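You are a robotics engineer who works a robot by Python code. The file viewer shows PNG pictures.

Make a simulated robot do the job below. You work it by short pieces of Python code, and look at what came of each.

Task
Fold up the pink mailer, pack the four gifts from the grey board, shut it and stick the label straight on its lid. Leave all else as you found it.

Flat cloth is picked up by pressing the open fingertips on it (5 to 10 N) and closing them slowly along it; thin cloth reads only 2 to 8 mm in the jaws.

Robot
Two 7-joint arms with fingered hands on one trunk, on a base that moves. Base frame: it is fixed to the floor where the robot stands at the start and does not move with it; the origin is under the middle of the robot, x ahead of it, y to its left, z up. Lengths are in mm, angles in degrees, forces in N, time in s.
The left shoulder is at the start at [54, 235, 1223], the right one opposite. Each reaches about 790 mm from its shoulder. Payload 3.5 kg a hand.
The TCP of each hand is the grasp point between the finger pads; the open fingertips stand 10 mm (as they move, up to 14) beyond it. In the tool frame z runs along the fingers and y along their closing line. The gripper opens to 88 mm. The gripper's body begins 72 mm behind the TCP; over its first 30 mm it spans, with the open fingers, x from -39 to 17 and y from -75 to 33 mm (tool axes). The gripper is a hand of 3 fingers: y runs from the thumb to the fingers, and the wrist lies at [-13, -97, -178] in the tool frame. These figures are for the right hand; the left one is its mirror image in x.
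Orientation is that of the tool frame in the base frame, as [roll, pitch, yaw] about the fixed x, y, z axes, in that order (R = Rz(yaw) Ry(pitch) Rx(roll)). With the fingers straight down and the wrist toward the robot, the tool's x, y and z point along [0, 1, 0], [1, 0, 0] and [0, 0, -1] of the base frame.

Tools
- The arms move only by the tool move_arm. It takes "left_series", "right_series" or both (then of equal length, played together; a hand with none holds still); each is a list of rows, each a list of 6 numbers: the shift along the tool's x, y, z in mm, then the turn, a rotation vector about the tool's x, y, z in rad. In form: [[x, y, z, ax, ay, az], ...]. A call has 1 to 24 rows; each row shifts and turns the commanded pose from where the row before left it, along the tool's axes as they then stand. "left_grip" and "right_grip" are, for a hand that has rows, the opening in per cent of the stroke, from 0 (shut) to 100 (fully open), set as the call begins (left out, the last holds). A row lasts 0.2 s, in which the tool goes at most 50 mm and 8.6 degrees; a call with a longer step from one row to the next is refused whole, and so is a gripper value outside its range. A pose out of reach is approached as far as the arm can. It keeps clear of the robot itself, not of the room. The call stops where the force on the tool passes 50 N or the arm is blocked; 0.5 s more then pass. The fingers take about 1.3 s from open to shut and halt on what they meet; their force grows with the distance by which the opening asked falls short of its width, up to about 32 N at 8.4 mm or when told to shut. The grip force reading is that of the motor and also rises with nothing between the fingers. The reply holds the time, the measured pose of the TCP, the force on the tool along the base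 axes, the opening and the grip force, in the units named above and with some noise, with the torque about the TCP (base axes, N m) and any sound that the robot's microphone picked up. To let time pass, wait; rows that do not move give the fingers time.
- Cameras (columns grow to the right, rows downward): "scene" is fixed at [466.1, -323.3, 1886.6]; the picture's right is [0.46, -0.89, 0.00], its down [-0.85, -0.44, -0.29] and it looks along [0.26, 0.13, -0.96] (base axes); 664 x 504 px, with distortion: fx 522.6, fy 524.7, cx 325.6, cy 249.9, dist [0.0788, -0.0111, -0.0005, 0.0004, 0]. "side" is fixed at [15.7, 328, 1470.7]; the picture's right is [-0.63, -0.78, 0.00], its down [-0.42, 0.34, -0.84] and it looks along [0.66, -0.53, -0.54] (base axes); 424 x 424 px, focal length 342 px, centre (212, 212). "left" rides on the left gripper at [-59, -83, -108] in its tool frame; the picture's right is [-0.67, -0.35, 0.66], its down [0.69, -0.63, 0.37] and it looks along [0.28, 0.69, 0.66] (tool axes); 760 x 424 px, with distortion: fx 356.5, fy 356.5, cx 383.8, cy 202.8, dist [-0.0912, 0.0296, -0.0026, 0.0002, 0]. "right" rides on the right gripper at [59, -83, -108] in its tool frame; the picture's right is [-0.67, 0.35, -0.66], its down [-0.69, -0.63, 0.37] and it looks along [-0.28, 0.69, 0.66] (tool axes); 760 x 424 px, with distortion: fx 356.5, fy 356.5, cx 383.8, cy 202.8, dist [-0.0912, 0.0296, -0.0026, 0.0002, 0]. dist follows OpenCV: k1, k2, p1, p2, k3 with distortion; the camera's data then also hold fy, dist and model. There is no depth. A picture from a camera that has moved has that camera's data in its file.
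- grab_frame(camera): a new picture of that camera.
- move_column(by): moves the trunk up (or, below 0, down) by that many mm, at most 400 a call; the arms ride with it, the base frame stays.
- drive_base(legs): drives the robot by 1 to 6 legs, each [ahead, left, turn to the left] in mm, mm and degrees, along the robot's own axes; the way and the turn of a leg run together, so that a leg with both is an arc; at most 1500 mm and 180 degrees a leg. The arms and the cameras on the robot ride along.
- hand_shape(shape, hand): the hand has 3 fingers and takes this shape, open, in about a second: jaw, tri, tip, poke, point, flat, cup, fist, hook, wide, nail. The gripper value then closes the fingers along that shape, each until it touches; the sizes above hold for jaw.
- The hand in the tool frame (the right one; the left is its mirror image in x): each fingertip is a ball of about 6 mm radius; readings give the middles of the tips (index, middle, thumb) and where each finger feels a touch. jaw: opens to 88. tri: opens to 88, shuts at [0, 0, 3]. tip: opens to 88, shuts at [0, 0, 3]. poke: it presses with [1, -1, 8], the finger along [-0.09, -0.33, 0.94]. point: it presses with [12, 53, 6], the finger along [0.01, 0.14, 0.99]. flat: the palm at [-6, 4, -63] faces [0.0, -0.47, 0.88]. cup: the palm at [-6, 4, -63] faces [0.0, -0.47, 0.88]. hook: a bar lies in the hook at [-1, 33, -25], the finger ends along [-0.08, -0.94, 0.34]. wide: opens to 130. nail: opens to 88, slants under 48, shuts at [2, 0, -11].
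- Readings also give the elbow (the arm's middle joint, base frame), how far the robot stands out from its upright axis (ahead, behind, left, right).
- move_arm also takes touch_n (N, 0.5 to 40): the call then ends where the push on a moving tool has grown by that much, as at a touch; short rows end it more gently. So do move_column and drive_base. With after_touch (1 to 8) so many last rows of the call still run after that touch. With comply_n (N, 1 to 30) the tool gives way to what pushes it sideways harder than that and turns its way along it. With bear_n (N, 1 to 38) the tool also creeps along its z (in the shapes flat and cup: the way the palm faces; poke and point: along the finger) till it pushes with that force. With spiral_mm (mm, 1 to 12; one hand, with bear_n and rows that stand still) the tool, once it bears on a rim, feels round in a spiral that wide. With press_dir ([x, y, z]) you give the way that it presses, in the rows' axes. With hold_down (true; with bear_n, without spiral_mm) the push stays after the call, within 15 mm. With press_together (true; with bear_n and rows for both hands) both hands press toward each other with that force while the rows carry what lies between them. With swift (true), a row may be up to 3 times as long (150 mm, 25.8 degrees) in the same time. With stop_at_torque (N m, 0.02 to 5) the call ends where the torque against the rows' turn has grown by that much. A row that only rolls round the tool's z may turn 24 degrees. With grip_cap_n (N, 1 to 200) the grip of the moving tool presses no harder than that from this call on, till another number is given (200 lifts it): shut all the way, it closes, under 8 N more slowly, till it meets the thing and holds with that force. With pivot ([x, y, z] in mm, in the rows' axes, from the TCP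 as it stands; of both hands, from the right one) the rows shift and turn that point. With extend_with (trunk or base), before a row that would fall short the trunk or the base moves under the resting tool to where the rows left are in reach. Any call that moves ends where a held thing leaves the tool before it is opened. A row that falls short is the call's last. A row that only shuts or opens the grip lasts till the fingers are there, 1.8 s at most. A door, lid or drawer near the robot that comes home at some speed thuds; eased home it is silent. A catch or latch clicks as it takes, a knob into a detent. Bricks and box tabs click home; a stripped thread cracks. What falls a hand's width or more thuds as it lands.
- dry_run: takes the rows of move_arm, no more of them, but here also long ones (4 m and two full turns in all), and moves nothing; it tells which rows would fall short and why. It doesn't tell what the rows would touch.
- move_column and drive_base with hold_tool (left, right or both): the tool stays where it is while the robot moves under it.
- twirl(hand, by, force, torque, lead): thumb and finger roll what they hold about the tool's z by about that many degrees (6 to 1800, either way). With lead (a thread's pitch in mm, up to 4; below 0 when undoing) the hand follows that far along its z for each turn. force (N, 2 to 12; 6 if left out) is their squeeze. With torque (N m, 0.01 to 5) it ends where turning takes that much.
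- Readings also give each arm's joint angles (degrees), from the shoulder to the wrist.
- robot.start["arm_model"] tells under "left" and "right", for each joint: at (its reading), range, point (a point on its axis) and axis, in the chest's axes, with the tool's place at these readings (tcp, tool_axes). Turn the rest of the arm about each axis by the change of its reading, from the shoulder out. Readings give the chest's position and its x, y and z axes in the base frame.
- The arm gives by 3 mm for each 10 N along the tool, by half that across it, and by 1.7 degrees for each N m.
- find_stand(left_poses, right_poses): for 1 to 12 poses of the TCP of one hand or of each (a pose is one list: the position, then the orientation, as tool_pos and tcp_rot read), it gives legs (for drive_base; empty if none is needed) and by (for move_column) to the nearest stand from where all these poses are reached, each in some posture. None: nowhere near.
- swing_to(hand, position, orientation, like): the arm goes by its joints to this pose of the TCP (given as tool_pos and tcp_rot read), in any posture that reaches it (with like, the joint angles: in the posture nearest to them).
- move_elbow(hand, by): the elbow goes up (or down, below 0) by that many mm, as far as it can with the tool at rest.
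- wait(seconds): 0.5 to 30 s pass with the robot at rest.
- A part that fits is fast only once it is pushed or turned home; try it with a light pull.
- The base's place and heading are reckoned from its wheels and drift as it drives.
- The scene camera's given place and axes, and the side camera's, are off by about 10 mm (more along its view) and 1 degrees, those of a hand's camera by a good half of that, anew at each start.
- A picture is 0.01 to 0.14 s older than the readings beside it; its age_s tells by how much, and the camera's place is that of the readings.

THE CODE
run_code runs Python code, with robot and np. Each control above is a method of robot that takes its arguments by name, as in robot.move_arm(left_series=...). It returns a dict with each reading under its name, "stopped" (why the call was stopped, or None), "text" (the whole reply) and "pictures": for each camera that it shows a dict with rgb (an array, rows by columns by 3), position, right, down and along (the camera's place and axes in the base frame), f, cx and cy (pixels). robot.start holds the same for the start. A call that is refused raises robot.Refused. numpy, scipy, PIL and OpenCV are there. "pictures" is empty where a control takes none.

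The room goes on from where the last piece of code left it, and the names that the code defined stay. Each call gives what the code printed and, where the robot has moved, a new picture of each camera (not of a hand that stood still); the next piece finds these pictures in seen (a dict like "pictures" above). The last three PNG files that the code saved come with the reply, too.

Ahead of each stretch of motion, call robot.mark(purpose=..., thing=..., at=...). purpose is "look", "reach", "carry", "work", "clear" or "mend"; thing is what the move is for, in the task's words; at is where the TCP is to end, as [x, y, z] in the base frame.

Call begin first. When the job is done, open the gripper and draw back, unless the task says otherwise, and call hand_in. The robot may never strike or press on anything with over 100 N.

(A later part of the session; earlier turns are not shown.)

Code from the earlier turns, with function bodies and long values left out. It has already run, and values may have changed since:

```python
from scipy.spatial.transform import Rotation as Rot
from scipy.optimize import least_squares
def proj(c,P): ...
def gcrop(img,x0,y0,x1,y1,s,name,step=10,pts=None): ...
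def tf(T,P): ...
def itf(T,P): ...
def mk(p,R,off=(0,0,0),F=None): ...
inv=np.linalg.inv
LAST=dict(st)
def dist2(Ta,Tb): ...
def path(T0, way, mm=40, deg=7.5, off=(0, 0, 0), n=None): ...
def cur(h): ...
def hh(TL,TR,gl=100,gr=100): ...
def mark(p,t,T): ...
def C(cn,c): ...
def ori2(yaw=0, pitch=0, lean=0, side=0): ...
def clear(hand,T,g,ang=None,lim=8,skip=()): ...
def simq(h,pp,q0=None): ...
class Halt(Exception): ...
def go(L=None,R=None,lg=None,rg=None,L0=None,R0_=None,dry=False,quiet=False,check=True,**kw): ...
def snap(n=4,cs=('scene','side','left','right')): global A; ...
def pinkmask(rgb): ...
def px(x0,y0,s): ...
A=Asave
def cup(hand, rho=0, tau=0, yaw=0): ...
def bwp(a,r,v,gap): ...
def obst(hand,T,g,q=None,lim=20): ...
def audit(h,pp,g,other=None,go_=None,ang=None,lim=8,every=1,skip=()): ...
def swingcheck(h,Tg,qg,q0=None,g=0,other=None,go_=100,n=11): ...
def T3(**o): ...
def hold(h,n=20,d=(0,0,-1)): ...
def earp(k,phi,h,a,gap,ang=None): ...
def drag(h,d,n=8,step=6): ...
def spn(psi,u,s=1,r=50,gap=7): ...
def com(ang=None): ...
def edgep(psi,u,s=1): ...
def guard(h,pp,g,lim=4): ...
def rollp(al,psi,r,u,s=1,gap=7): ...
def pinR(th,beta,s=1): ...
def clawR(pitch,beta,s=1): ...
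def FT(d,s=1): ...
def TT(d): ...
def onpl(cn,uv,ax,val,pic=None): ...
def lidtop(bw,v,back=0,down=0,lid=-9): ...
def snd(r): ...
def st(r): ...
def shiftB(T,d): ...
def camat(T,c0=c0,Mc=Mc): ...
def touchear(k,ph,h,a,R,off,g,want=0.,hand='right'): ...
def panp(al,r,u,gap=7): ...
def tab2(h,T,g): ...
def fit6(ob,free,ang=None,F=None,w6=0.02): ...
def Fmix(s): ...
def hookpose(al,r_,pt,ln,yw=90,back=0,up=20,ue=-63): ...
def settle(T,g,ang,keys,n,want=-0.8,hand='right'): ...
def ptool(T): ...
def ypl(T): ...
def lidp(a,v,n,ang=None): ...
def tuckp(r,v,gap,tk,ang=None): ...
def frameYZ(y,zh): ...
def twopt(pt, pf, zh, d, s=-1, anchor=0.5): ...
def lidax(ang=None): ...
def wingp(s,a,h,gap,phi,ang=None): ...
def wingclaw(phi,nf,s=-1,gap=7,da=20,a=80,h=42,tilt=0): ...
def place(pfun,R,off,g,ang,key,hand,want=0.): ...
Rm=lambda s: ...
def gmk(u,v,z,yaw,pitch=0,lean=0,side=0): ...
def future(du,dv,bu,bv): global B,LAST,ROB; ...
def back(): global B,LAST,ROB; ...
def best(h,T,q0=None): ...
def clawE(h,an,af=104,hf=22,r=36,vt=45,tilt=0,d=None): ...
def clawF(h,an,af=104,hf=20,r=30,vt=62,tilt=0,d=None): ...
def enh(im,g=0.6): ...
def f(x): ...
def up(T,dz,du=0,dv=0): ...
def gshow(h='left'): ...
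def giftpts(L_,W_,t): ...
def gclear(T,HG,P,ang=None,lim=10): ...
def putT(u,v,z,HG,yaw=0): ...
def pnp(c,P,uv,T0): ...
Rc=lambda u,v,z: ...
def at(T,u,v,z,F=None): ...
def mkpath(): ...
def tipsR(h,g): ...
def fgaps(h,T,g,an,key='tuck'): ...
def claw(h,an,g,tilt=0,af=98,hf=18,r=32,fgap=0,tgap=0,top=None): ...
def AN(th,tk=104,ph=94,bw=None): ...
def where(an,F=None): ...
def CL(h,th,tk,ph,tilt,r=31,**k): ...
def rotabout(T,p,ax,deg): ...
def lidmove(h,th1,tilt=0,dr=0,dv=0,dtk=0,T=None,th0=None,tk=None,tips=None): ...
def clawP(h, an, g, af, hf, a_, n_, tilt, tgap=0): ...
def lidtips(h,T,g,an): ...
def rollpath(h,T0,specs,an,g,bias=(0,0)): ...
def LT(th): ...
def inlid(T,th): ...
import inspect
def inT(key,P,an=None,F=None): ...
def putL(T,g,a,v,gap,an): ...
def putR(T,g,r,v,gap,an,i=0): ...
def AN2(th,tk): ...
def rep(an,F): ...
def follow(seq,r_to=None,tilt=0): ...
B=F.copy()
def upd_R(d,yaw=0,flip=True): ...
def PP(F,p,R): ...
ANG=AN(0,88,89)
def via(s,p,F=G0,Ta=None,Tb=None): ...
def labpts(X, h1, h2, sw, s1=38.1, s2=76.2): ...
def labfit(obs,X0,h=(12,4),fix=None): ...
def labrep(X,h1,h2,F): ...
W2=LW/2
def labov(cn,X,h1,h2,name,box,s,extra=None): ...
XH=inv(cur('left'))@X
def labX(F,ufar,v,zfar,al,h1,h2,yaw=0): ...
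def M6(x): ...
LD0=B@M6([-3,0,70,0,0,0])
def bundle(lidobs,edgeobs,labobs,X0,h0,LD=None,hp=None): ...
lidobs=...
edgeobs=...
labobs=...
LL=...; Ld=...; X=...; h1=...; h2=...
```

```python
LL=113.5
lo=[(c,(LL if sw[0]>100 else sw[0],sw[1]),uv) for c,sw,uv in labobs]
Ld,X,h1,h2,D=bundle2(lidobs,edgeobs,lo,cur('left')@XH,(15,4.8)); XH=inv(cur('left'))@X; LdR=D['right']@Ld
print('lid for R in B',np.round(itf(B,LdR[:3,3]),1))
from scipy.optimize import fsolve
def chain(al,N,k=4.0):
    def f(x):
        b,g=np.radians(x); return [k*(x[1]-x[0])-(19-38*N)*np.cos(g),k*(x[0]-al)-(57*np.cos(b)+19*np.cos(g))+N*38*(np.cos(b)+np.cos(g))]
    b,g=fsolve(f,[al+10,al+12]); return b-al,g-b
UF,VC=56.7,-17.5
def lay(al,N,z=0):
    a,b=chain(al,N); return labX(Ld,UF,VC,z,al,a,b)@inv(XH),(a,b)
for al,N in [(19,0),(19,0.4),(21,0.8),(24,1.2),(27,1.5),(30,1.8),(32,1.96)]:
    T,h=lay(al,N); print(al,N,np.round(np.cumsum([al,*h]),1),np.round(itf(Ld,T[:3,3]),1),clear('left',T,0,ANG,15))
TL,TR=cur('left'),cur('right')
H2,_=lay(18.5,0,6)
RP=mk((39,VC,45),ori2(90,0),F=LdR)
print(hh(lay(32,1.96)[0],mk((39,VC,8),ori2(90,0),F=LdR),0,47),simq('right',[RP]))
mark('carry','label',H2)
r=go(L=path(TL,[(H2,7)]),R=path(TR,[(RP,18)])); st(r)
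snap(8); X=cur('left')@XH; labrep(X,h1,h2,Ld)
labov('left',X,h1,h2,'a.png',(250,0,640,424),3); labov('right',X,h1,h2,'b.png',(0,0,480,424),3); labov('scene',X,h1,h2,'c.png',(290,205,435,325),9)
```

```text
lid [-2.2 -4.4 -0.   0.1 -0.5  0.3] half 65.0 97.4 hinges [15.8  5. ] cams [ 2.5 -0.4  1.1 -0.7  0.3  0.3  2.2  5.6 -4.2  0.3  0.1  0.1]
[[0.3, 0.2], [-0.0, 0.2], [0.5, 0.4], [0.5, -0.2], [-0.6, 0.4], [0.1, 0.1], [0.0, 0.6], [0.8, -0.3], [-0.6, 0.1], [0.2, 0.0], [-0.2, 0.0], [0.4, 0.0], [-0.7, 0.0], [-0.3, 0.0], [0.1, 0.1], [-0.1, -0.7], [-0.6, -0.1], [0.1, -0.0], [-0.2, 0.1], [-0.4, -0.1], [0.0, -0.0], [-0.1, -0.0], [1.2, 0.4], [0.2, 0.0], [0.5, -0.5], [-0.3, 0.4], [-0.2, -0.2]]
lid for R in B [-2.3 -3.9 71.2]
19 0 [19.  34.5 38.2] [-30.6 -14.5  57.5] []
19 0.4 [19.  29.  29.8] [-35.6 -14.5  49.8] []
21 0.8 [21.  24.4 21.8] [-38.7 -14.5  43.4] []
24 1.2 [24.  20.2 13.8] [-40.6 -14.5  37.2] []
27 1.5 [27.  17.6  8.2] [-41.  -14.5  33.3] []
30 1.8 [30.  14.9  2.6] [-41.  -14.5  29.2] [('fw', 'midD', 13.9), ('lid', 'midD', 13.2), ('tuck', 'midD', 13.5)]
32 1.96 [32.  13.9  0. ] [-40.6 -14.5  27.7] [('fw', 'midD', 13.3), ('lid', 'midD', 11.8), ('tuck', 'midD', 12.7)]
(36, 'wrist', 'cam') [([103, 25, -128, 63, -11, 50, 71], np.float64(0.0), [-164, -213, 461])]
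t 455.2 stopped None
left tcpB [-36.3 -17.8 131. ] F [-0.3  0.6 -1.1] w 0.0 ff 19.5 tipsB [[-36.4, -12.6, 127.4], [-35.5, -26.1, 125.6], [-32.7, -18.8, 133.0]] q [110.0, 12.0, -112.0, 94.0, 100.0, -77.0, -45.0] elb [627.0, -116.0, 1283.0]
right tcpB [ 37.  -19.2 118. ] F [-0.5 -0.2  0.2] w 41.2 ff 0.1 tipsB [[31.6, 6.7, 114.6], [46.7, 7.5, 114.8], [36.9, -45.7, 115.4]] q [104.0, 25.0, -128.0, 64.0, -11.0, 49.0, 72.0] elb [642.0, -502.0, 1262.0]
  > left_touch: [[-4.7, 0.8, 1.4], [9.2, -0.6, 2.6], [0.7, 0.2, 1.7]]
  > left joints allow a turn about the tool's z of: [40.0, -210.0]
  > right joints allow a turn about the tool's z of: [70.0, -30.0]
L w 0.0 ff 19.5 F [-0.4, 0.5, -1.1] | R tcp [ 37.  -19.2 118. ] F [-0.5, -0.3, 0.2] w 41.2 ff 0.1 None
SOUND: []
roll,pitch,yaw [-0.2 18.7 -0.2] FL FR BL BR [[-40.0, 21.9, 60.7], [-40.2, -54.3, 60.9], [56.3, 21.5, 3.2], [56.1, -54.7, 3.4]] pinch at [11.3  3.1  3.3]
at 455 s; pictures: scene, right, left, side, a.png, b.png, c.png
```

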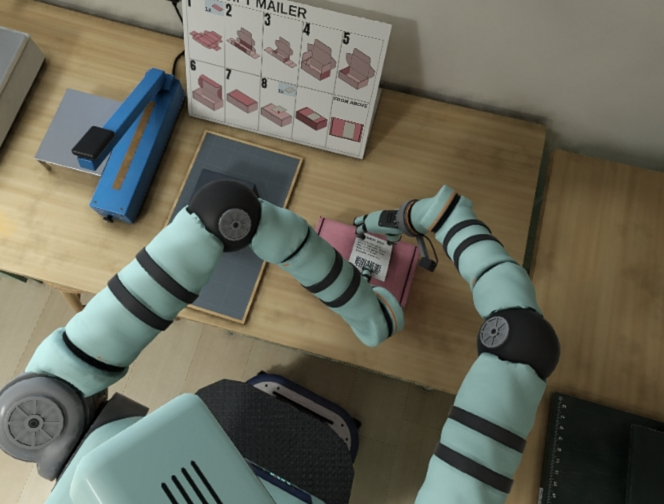

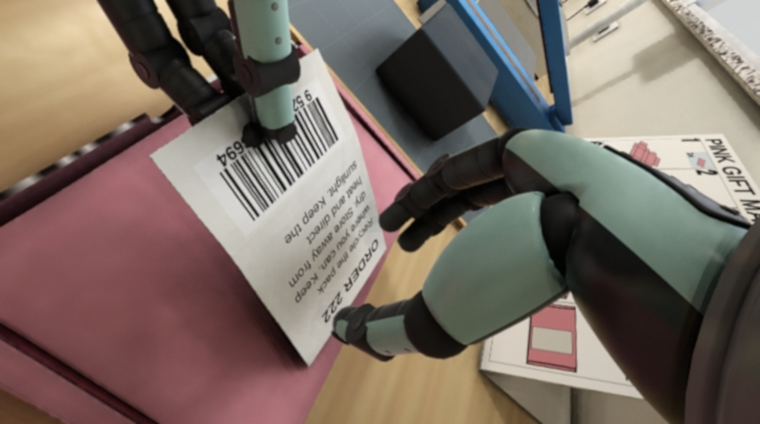

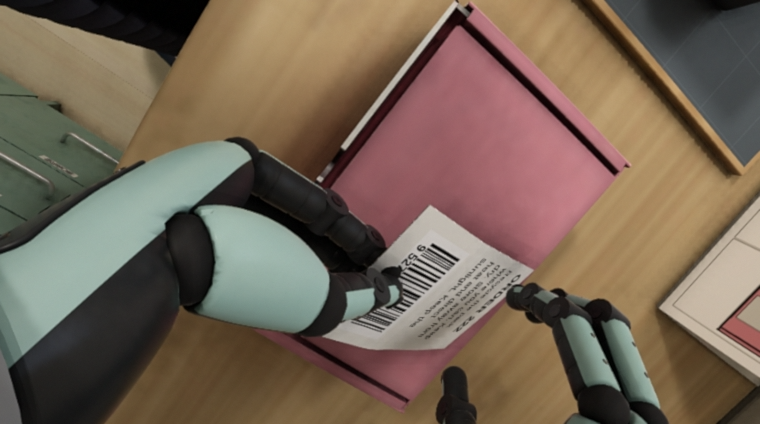

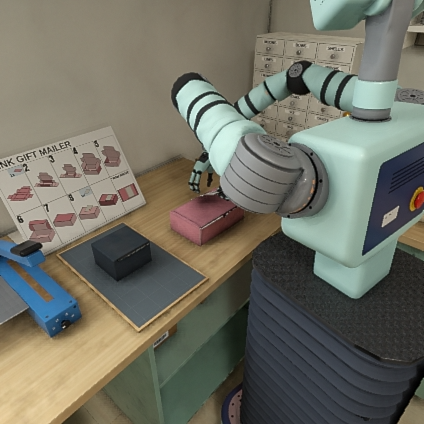

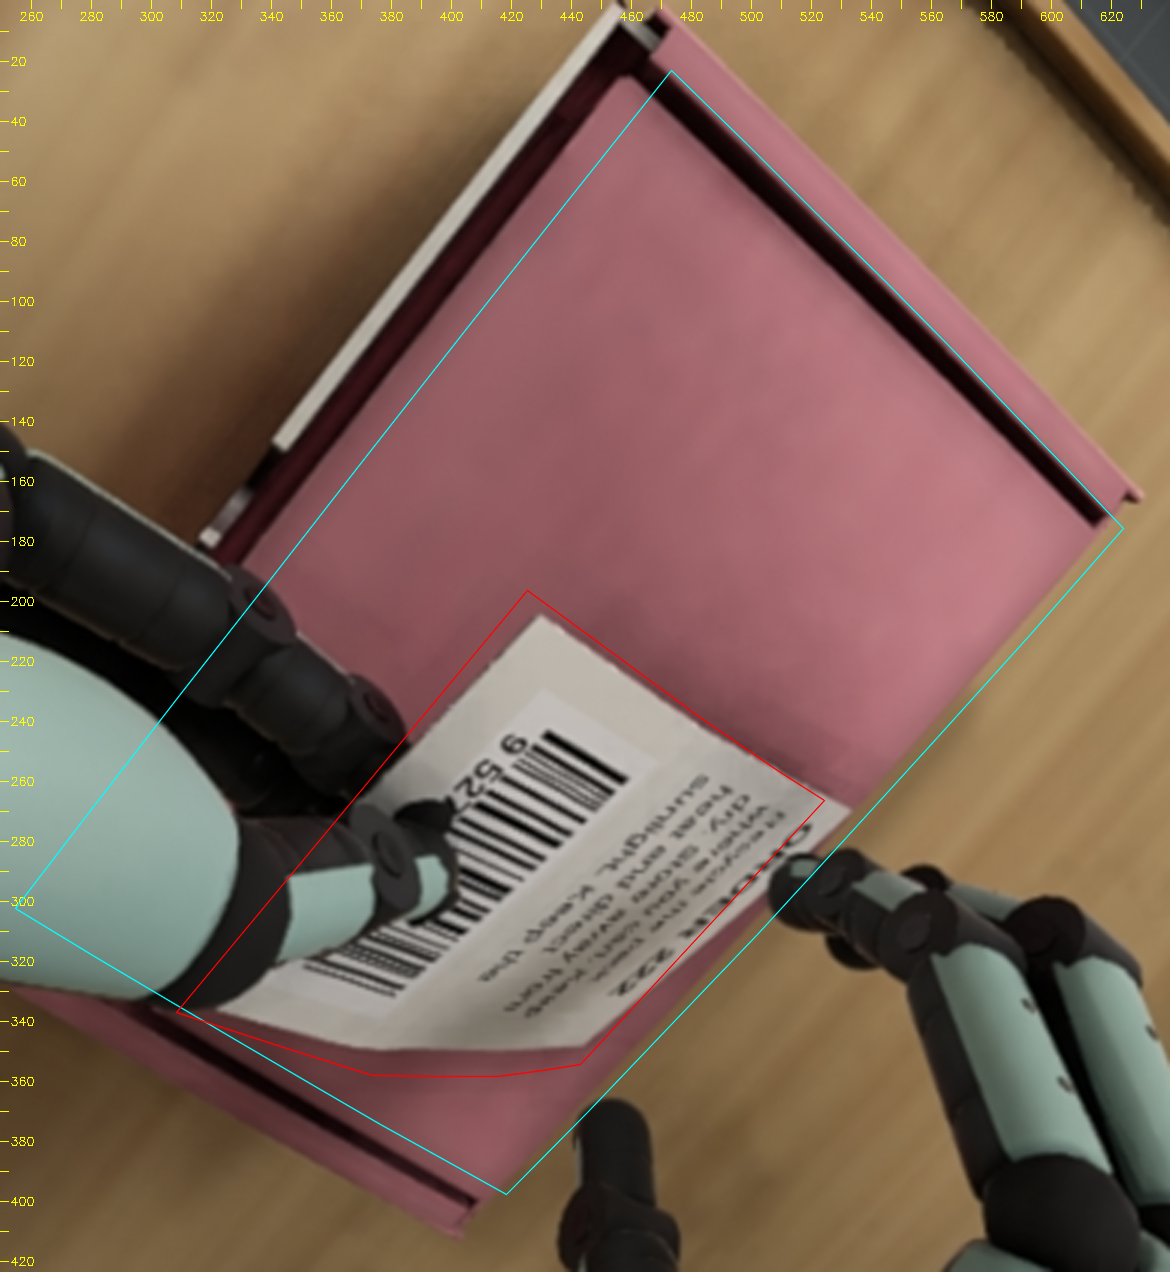

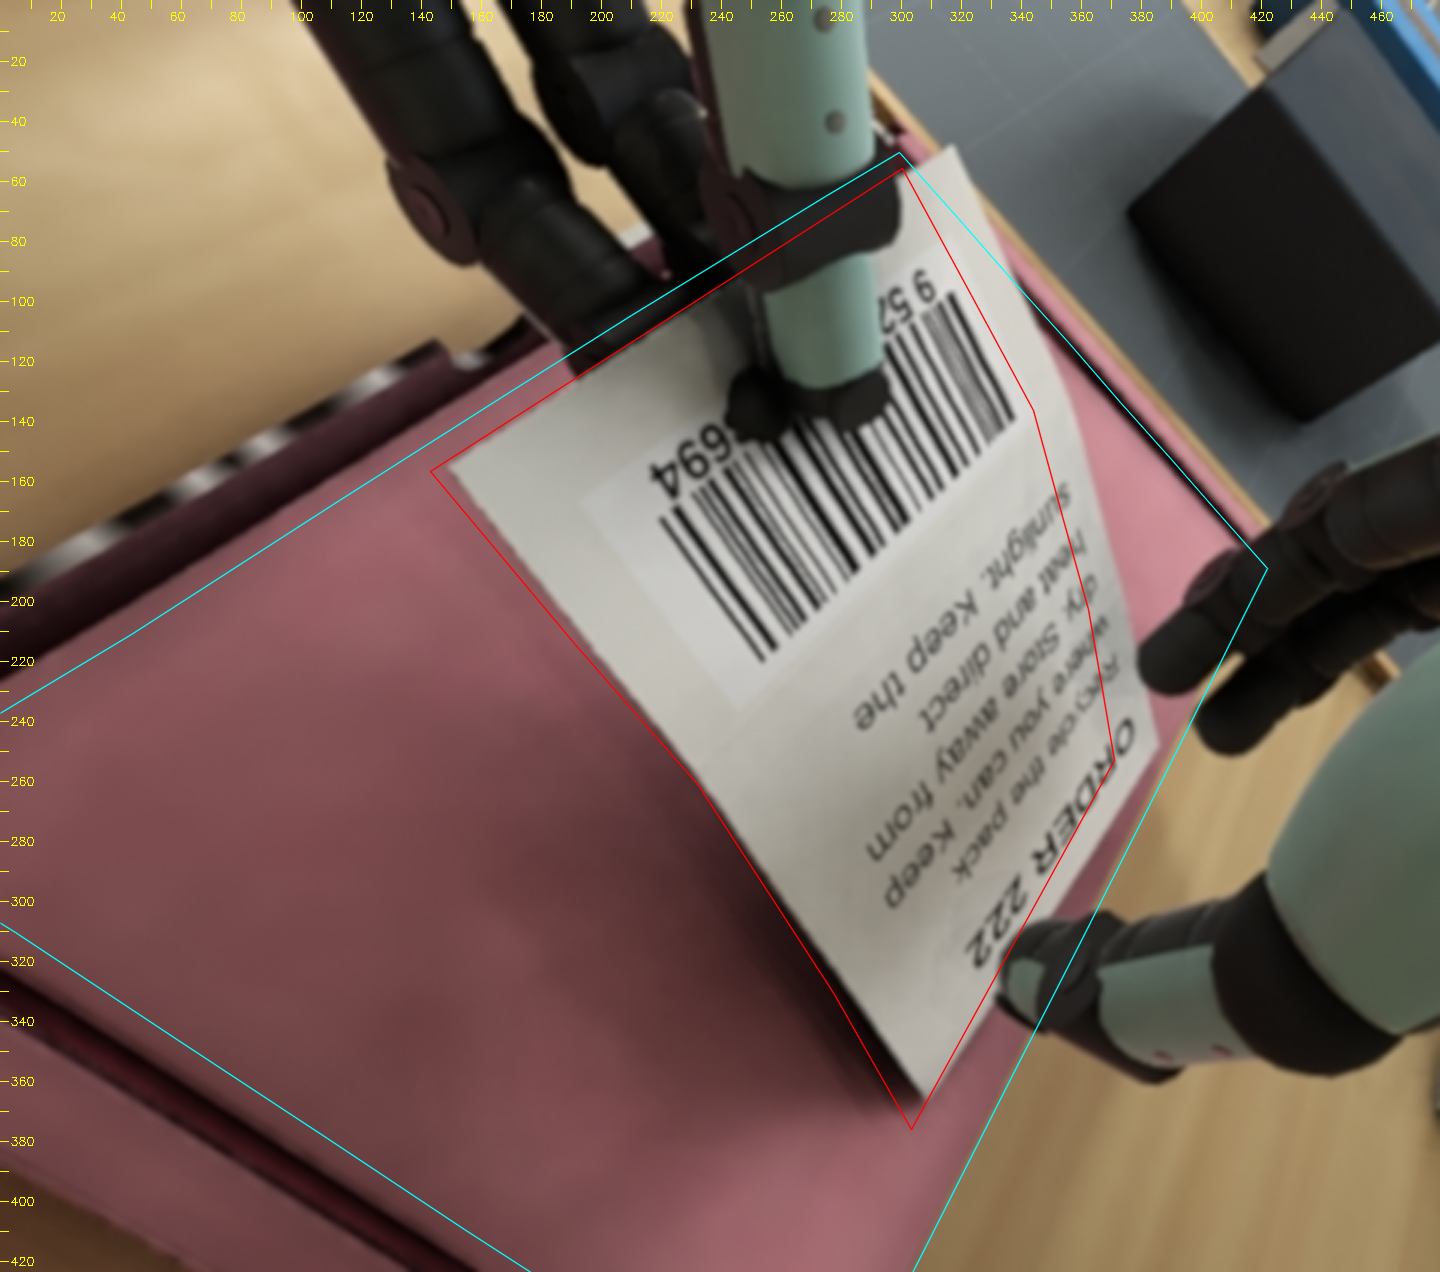

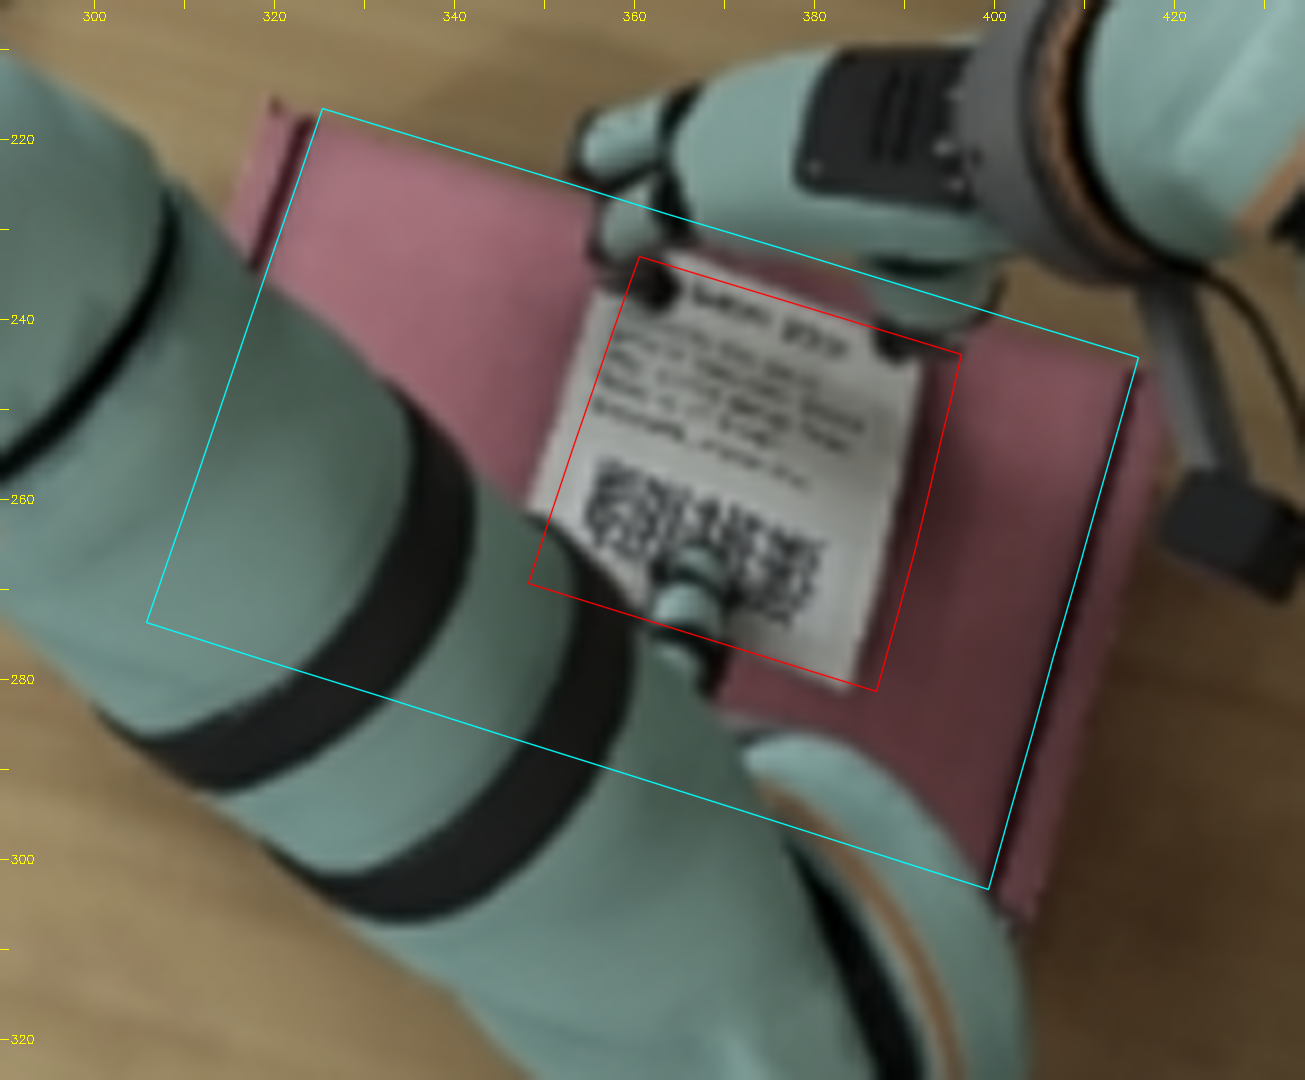

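```python
SCL=[o for o in lidobs if o[0]=='scene']
lidobs=[('left',(1,1),(615,177)),('left',(-1,1),(458,23)),('left',(1,-1),(410.5,398.5))]+SCL
edgeobs=[('right',(-1,1),(-1,-1),(0,226)),('right',(-1,1),(-1,-1),(183,112)),('right',(-1,-1),(1,-1),(0,321)),('right',(-1,-1),(1,-1),(160,423)),('right',(1,1),(1,-1),(303,423)),('right',(1,1),(1,-1),(393,245)),('right',(-1,1),(1,1),(410,182)),('left',(-1,1),(-1,-1),(330,188))]
labobs=[('left',(0,W2),(430,204.5)),('left',(LL,W2),(533.5,269.5)),('left',(LL,-W2),(444.5,348.3)),('left',(38.1,-W2),(376,349.5)),('right',(0,-W2),(149,155)),('right',(0,W2),(317.3,47.3)),('right',(LL,W2),(386.3,248.5)),('right',(LL,-W2),(308.5,366)),('right',(38.1,W2),(357,137)),('scene',(LL,-W2),(392.3,245)),('scene',(0,-W2),(384,281.3))]
Ld2,X2,h1b,h2b,D2=bundle2(lidobs,edgeobs,labobs,cur('left')@XH,(h1,h2)); labrep(X2,h1b,h2b,Ld2)
print(np.round(Rot.from_matrix((inv(XH)@inv(cur('left'))@X2)[:3,:3]).as_euler('xyz',degrees=True),1),LAST['left_fingertips'],LAST['left_touch'])
```

```text
lid [-1.3 -4.5 -0.9  0.   0.5  0.3] half 65.7 97.3 hinges [11.4  3.6] cams [ 2.2  1.6  0.4 -0.2 -0.   0.   1.   5.3 -4.4  0.1  0.4 -0.2]
[[-0.5, 0.5], [0.2, -0.3], [1.5, 0.1], [0.0, 0.1], [-0.2, 1.0], [0.8, -0.1], [-0.0, 0.1], [-0.2, 0.0], [0.7, 0.0], [-0.1, 0.0], [0.0, 0.0], [-0.1, 0.0], [-0.8, 0.0], [0.9, 0.0], [0.2, 0.0], [-0.0, -0.0], [0.5, -0.2], [-0.9, -0.3], [-2.0, 0.3], [-0.0, -0.1], [0.2, 0.5], [-0.2, -0.6], [0.1, 0.8], [-0.0, -1.3], [-0.4, -1.9], [0.0, -0.0]]
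roll,pitch,yaw [ 7.1 21.3  0.4] FL FR BL BR [[-41.3, 21.2, 68.5], [-44.2, -54.5, 59.7], [56.3, 24.0, 12.0], [53.5, -51.6, 3.3]] pinch at [12.8  3.6  0.9]
[7.  3.6 0.6] [[-4.6, 4.0, 1.8], [9.0, 3.0, 3.0], [0.5, -3.6, 2.2]] [[-4.7, 0.8, 1.4], [9.2, -0.6, 2.6], [0.7, 0.2, 1.7]]
at 455 s; pictures: none, as the robot has not moved
```

```python
XH=inv(cur('left'))@X2; Ld=Ld2@M6([0,0,0,0,-0.5,0]); LdR=D2['right']@Ld
TL=cur('left')
pL=[lay(20,0,4)[0]]+[lay(al,N)[0] for al,N in [(20,0.3),(22,0.8),(25,1.25),(28,1.6),(31,1.88)]]
pL=path(TL,pL,mm=12,deg=5)
for T in pL: print(np.round(itf(Ld,T[:3,3]),1),clear('left',T,0,ANG,12))
mark('carry','label',pL[-1])
r=go(L=pL); st(r); print(LAST['left_fingertips'],LAST['left_touch'])
snap(8); X=cur('left')@XH; h1,h2=chain(31,1.88); labrep(X,h1,h2,Ld)
labov('left',X,h1,h2,'a.png',(250,0,700,424),3); labov('right',X,h1,h2,'b.png',(0,0,480,424),3); labov('scene',X,h1,h2,'c.png',(290,205,435,325),9)
```

```text
[-30.6 -13.5  60.9] []
[-29.2 -13.9  59.9] []
[-32.9 -13.9  50.5] []
[-37.5 -13.9  42.1] []
[-40.1 -13.9  34.5] []
[-41.  -13.9  29. ] [('fw', 'midP', 11.3), ('lid', 'midD', 11.8), ('tuck', 'midD', 11.8)]
[-40.8 -13.9  25.5] [('fw', 'midD', 9.7), ('lid', 'midD', 9.3), ('tuck', 'midD', 9.3)]
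t 457.1 stopped None
left tcpB [-43.8 -19.8  95.2] F [0.1 0.2 0.2] w 0.0 ff 19.7 tipsB [[-43.5, -15.5, 90.2], [-43.5, -25.3, 90.6], [-40.8, -20.5, 96.1]] q [103.0, 15.0, -109.0, 92.0, 99.0, -70.0, -50.0] elb [635.0, -88.0, 1251.0]
  > left_touch: [[-4.1, 2.1, 2.4], [4.5, 0.0, 3.7], [0.4, -0.1, 3.8]]
  > left joints allow a turn about the tool's z of: [60.0, -200.0]
L w 0.0 ff 19.7 F [0.1, 0.2, 0.2] | R tcp [ 37.2 -19.  117.9] F [0.2, -0.4, -0.7] w 41.2 ff 0.0 None
SOUND: []
[[-4.1, 4.0, 3.3], [5.7, 3.2, 3.0], [0.6, -2.6, 1.8]] [[-4.1, 2.1, 2.4], [4.5, 0.0, 3.7], [0.4, -0.1, 3.8]]
roll,pitch,yaw [-0.1 31.2 -0.1] FL FR BL BR [[-48.9, 19.4, 30.6], [-49.0, -56.8, 30.7], [57.9, 19.3, 0.4], [57.8, -56.9, 0.4]] pinch at [12.8  3.6  0.9]
at 457 s; pictures: scene, left, side, a.png, b.png, c.png
```

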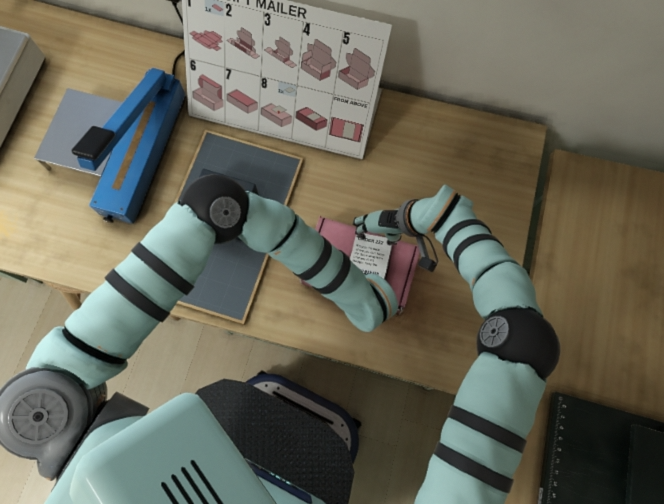

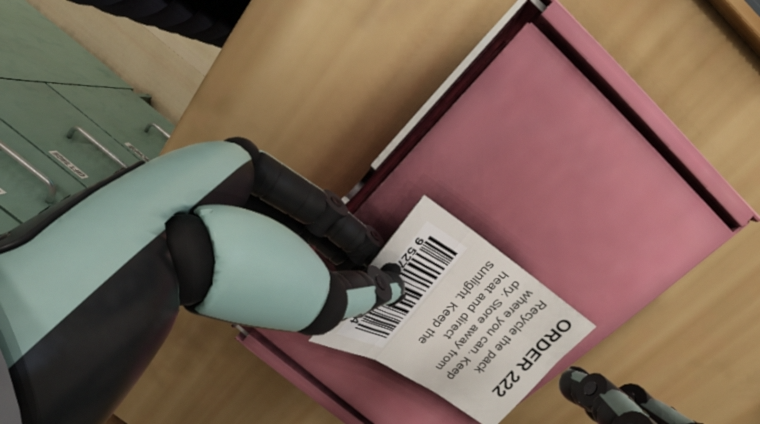

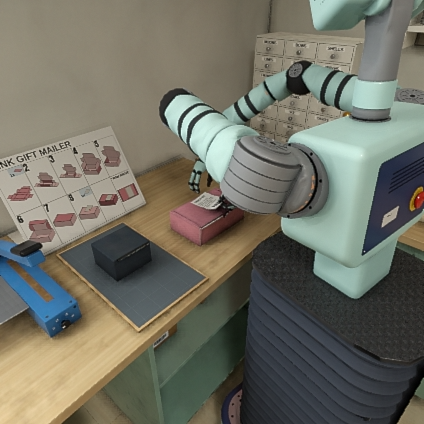

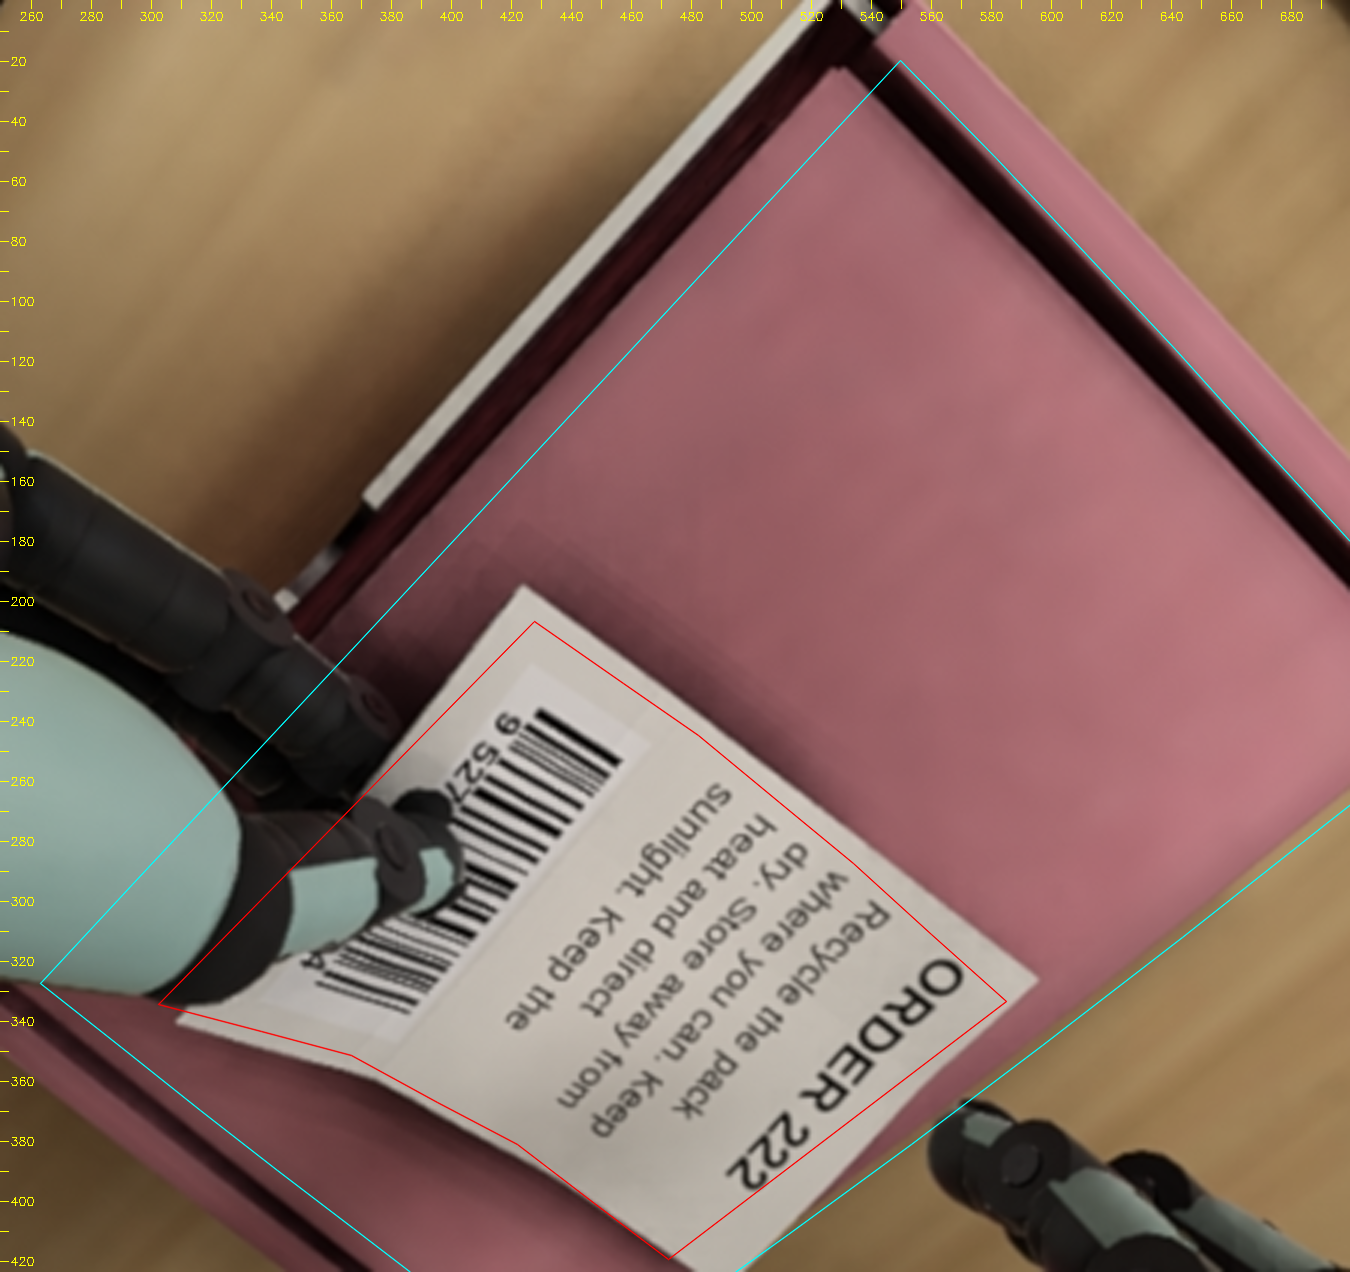

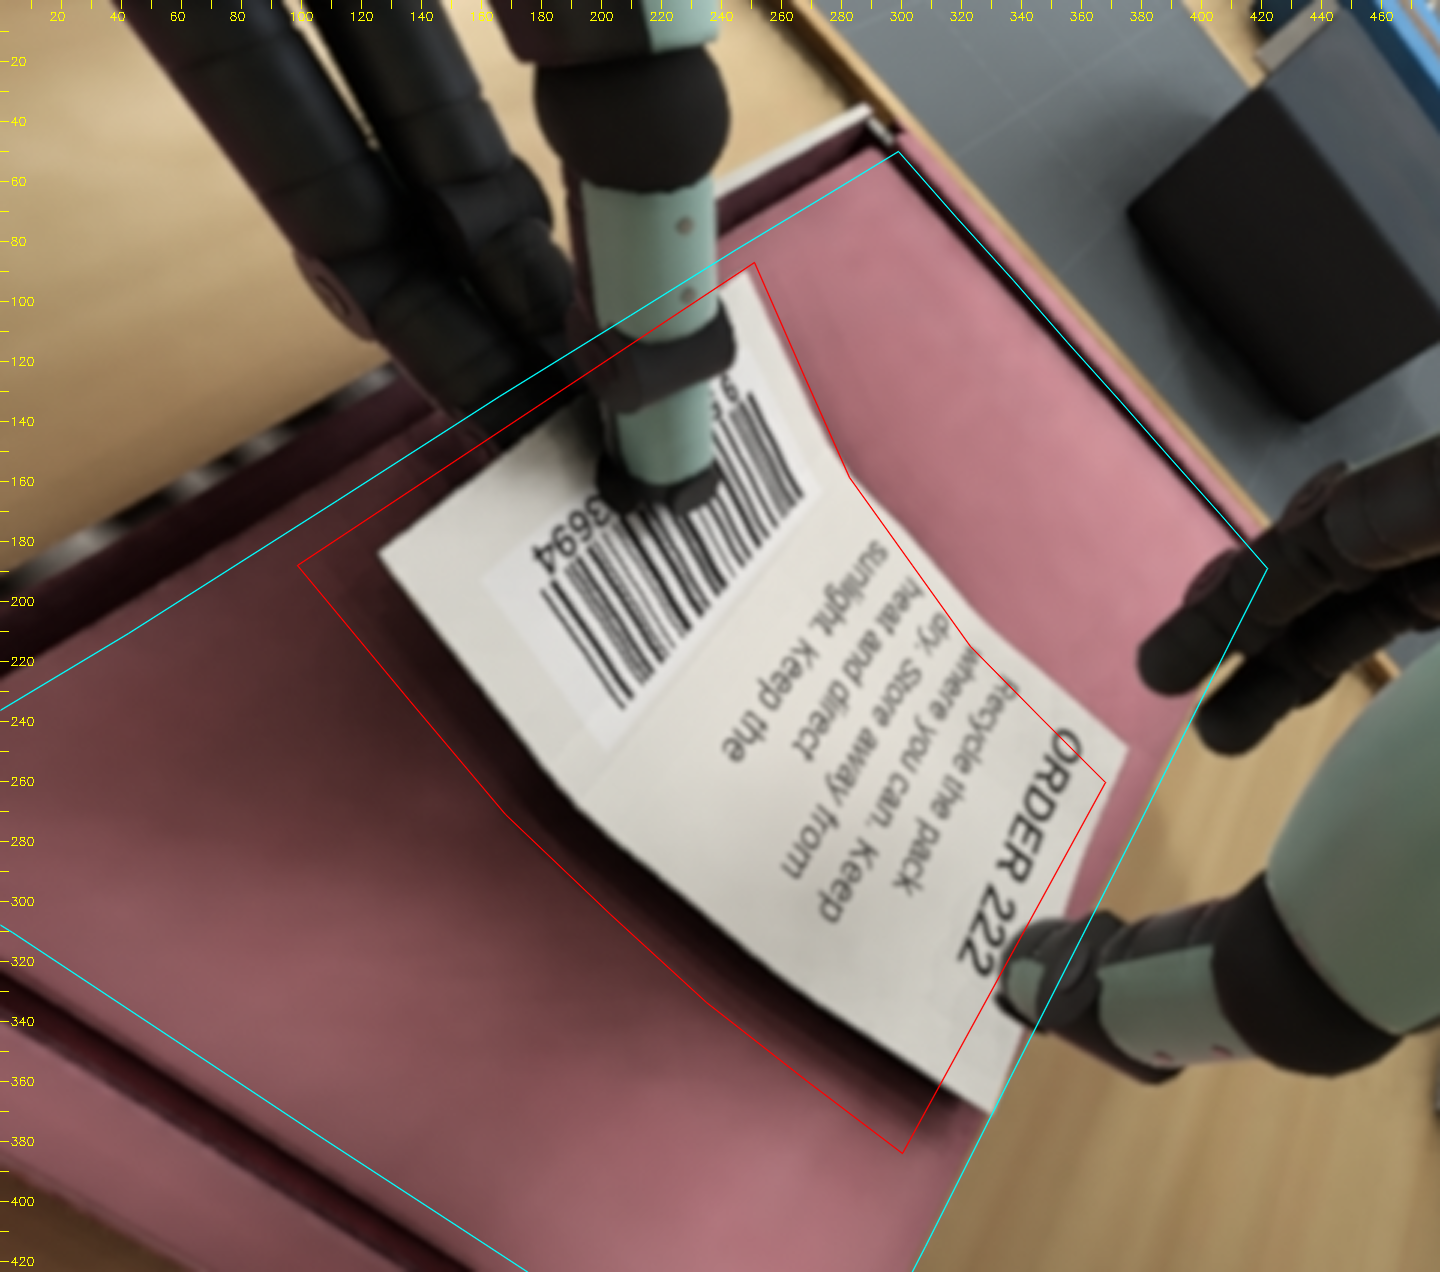

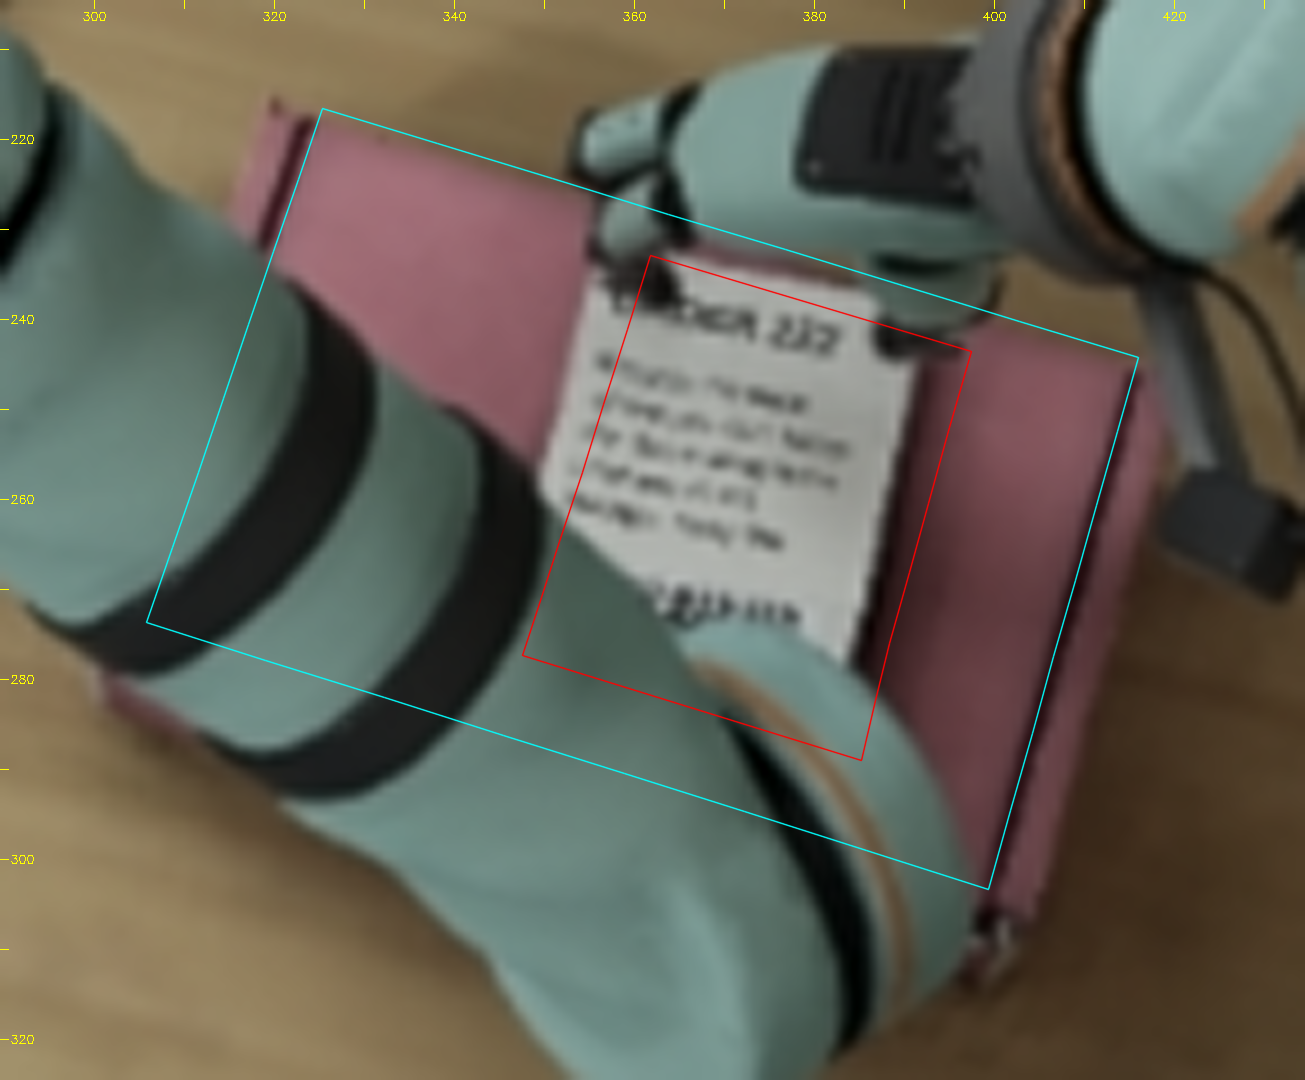

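```python
gcrop(A['left']['rgb'],660,170,760,270,8,'a.png',10)
lidobs=[('left',(1,1),(733,230)),('left',(-1,1),(530,19.5)),('right',(-1,1),(290,47.5))]+SCL
edgeobs=[('right',(-1,1),(-1,-1),(0,226)),('right',(-1,-1),(1,-1),(0,321)),('right',(-1,-1),(1,-1),(160,423)),('right',(1,1),(1,-1),(303,423)),('right',(1,1),(1,-1),(393,245)),('right',(-1,1),(1,1),(410,182)),('left',(-1,1),(-1,-1),(354,214)),('left',(-1,-1),(1,-1),(375,423)),('left',(1,1),(1,-1),(570,363))]
labobs=[('left',(0,W2),(424,194.3)),('left',(LL,W2),(596,326.5)),('left',(0,-W2),(307.5,340.5)),('left',(38.1,-W2),(375,360)),('right',(0,-W2),(125.5,184)),('right',(0,W2),(248,88)),('right',(LL,W2),(376,248.5)),('right',(LL,-W2),(330.5,371)),('right',(38.1,W2),(283,159)),('right',(38.1,-W2),(191,268)),('right',(76.2,-W2),(264,329)),('right',(76.2,W2),(327,207))]
Ld3,X3,h1c,h2c,D3=bundle(lidobs,edgeobs,labobs,cur('left')@XH,(h1,h2)); labrep(X3,h1c,h2c,Ld3)
print(np.round(Rot.from_matrix((inv(XH)@inv(cur('left'))@X3)[:3,:3]).as_euler('xyz',degrees=True),1))
print(np.round(itf(Ld3,labpts(X3,h1c,h2c,[(s,w) for w in (W2,-W2) for s in (0,38.1,76.2,LL)])),1).tolist())
```

```text
lid [-0.7 -4.  -0.5 -0.5 -0.   0.6] half 65.6 97.6 hinges [-19.7 -12.5] cams [ 1.1  1.7 -0.6 -0.2  0.4 -0.   1.4  5.2 -6.6  0.2  0.4 -0.4]
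[[-0.1, 0.8], [-0.4, -0.5], [1.0, 0.5], [-0.1, 0.0], [-0.2, 0.5], [0.9, -0.7], [-0.4, 0.1], [0.0, 0.0], [-0.4, 0.0], [0.6, 0.0], [0.0, 0.0], [-2.1, 0.0], [0.3, 0.0], [0.2, 0.0], [0.1, 0.0], [0.0, 0.0], [0.4, 0.4], [0.2, -0.7], [-0.2, -0.1], [-0.3, -0.1], [-1.7, 0.0], [1.1, 0.2], [-0.7, 0.2], [1.7, -0.1], [-0.2, -0.4], [0.1, -0.0], [-0.2, -0.5], [0.1, 0.8]]
roll,pitch,yaw [-7.3 28.8  0.3] FL FR BL BR [[-52.4, 20.6, 25.4], [-47.3, -55.0, 33.8], [55.7, 25.3, 2.9], [60.8, -50.2, 11.4]] pinch at [12.9  1.4  1.2]
[-8.  -2.3  0.3]
[[-52.4, 20.6, 25.4], [-19.0, 20.8, 7.0], [18.6, 22.6, 0.9], [55.7, 25.3, 2.9], [-47.3, -55.0, 33.8], [-13.9, -54.8, 15.4], [23.6, -53.0, 9.3], [60.8, -50.2, 11.4]]
at 457 s; pictures: a.png
```

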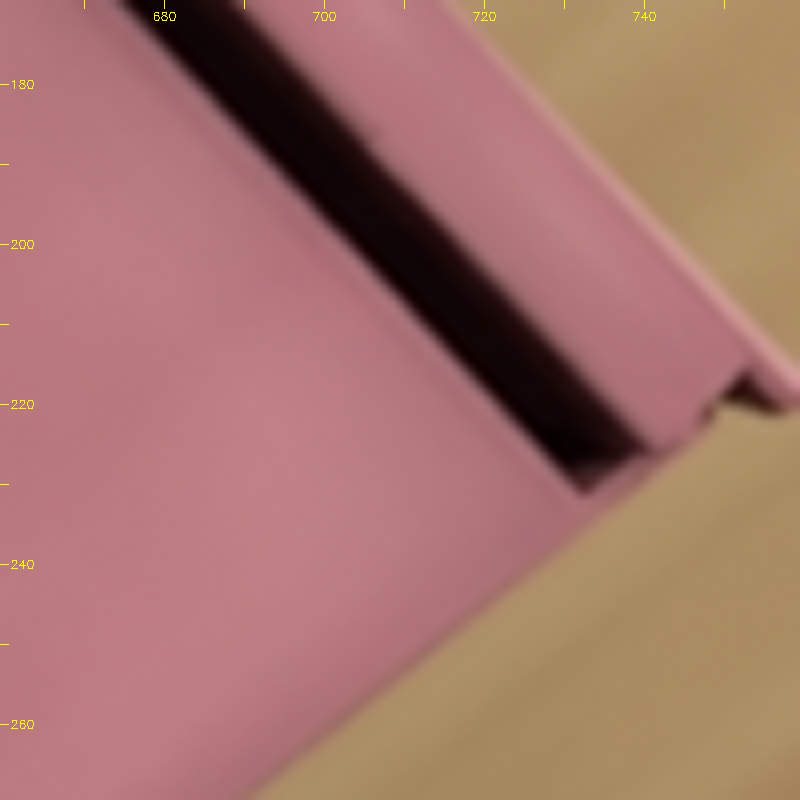

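```python
XH=inv(cur('left'))@X3; Ld=Ld3@M6([0,0,0,0.3,0,0]); LdR=D3['right']@Ld
TL,TR=cur('left'),cur('right')
a,b=chain(30,1.9); Xt=labX(Ld,UF,VC,0.3,30,a,b)@M6([0,0,0,-0.7,0,0]); Tt=Xt@inv(XH)
print(np.round(itf(Ld,TL[:3,3]),1),np.round(itf(Ld,Tt[:3,3]),1),dist2(TL,Tt),clear('left',Tt,0,ANG,12))
RP=mk((38,VC,22),ori2(90,0),F=LdR); print(hh(Tt,RP,0,47))
mark('carry','label',Tt)
r=go(L=path(TL,[Tt],deg=2.5),R=path(TR,[(RP,9)])); st(r); print(LAST['left_fingertips'],LAST['left_touch'])
snap(8); X=cur('left')@XH; h1,h2=a,b; labrep(X,h1,h2,Ld)
labov('left',X,h1,h2,'a.png',(250,0,760,424),3); labov('right',X,h1,h2,'b.png',(0,0,480,424),3); labov('scene',X,h1,h2,'c.png',(290,205,435,325),9)
```

```text
[-40.2 -15.5  25.7] [-41.1 -16.1  23.7] (np.float64(2.280916130252262), np.float64(7.074515691647182)) [('fw', 'midD', 8.0), ('lid', 'midD', 7.6), ('tuck', 'midD', 7.6)]
(36, 'wrist', 'cam')
t 458.4 stopped None
left tcpB [-45.2 -19.6  94. ] F [0.1 0.2 0. ] w 0.0 ff 20.0 tipsB [[-45.1, -9.3, 89.3], [-45.1, -30.6, 90.1], [-40.5, -18.1, 95.9]] q [103.0, 12.0, -110.0, 89.0, 105.0, -75.0, -56.0] elb [631.0, -100.0, 1246.0]
right tcpB [ 35.6 -19.8  89.9] F [1.4 0.9 0.5] w 41.2 ff 0.1 tipsB [[29.9, 6.0, 86.6], [45.0, 7.0, 86.6], [35.8, -46.3, 87.2]] q [100.0, 23.0, -128.0, 60.0, -12.0, 50.0, 70.0] elb [643.0, -492.0, 1240.0]
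  > left_touch: [[-9.6, 1.6, 3.3], [10.4, -2.2, 2.1], [-2.7, 0.2, 3.3]]
  > left joints allow a turn about the tool's z of: [60.0, -200.0]
  > right joints allow a turn about the tool's z of: [60.0, -30.0]
L w 0.0 ff 20.0 F [0.1, 0.2, 0.0] | R tcp [ 35.6 -19.8  89.9] F [1.2, 1.1, 0.5] w 41.2 ff 0.1 None
SOUND: []
[[-9.4, 5.2, 3.3], [11.5, 1.2, 2.1], [-2.1, -4.1, 2.6]] [[-9.6, 1.6, 3.3], [10.4, -2.2, 2.1], [-2.7, 0.2, 3.3]]
roll,pitch,yaw [-0.4 29.7  0.3] FL FR BL BR [[-51.6, 21.4, 28.2], [-50.9, -54.8, 28.7], [56.0, 22.2, 1.4], [56.6, -54.0, 1.9]] pinch at [12.9  1.4  1.2]
at 458 s; pictures: scene, right, left, side, a.png, b.png, c.png
```

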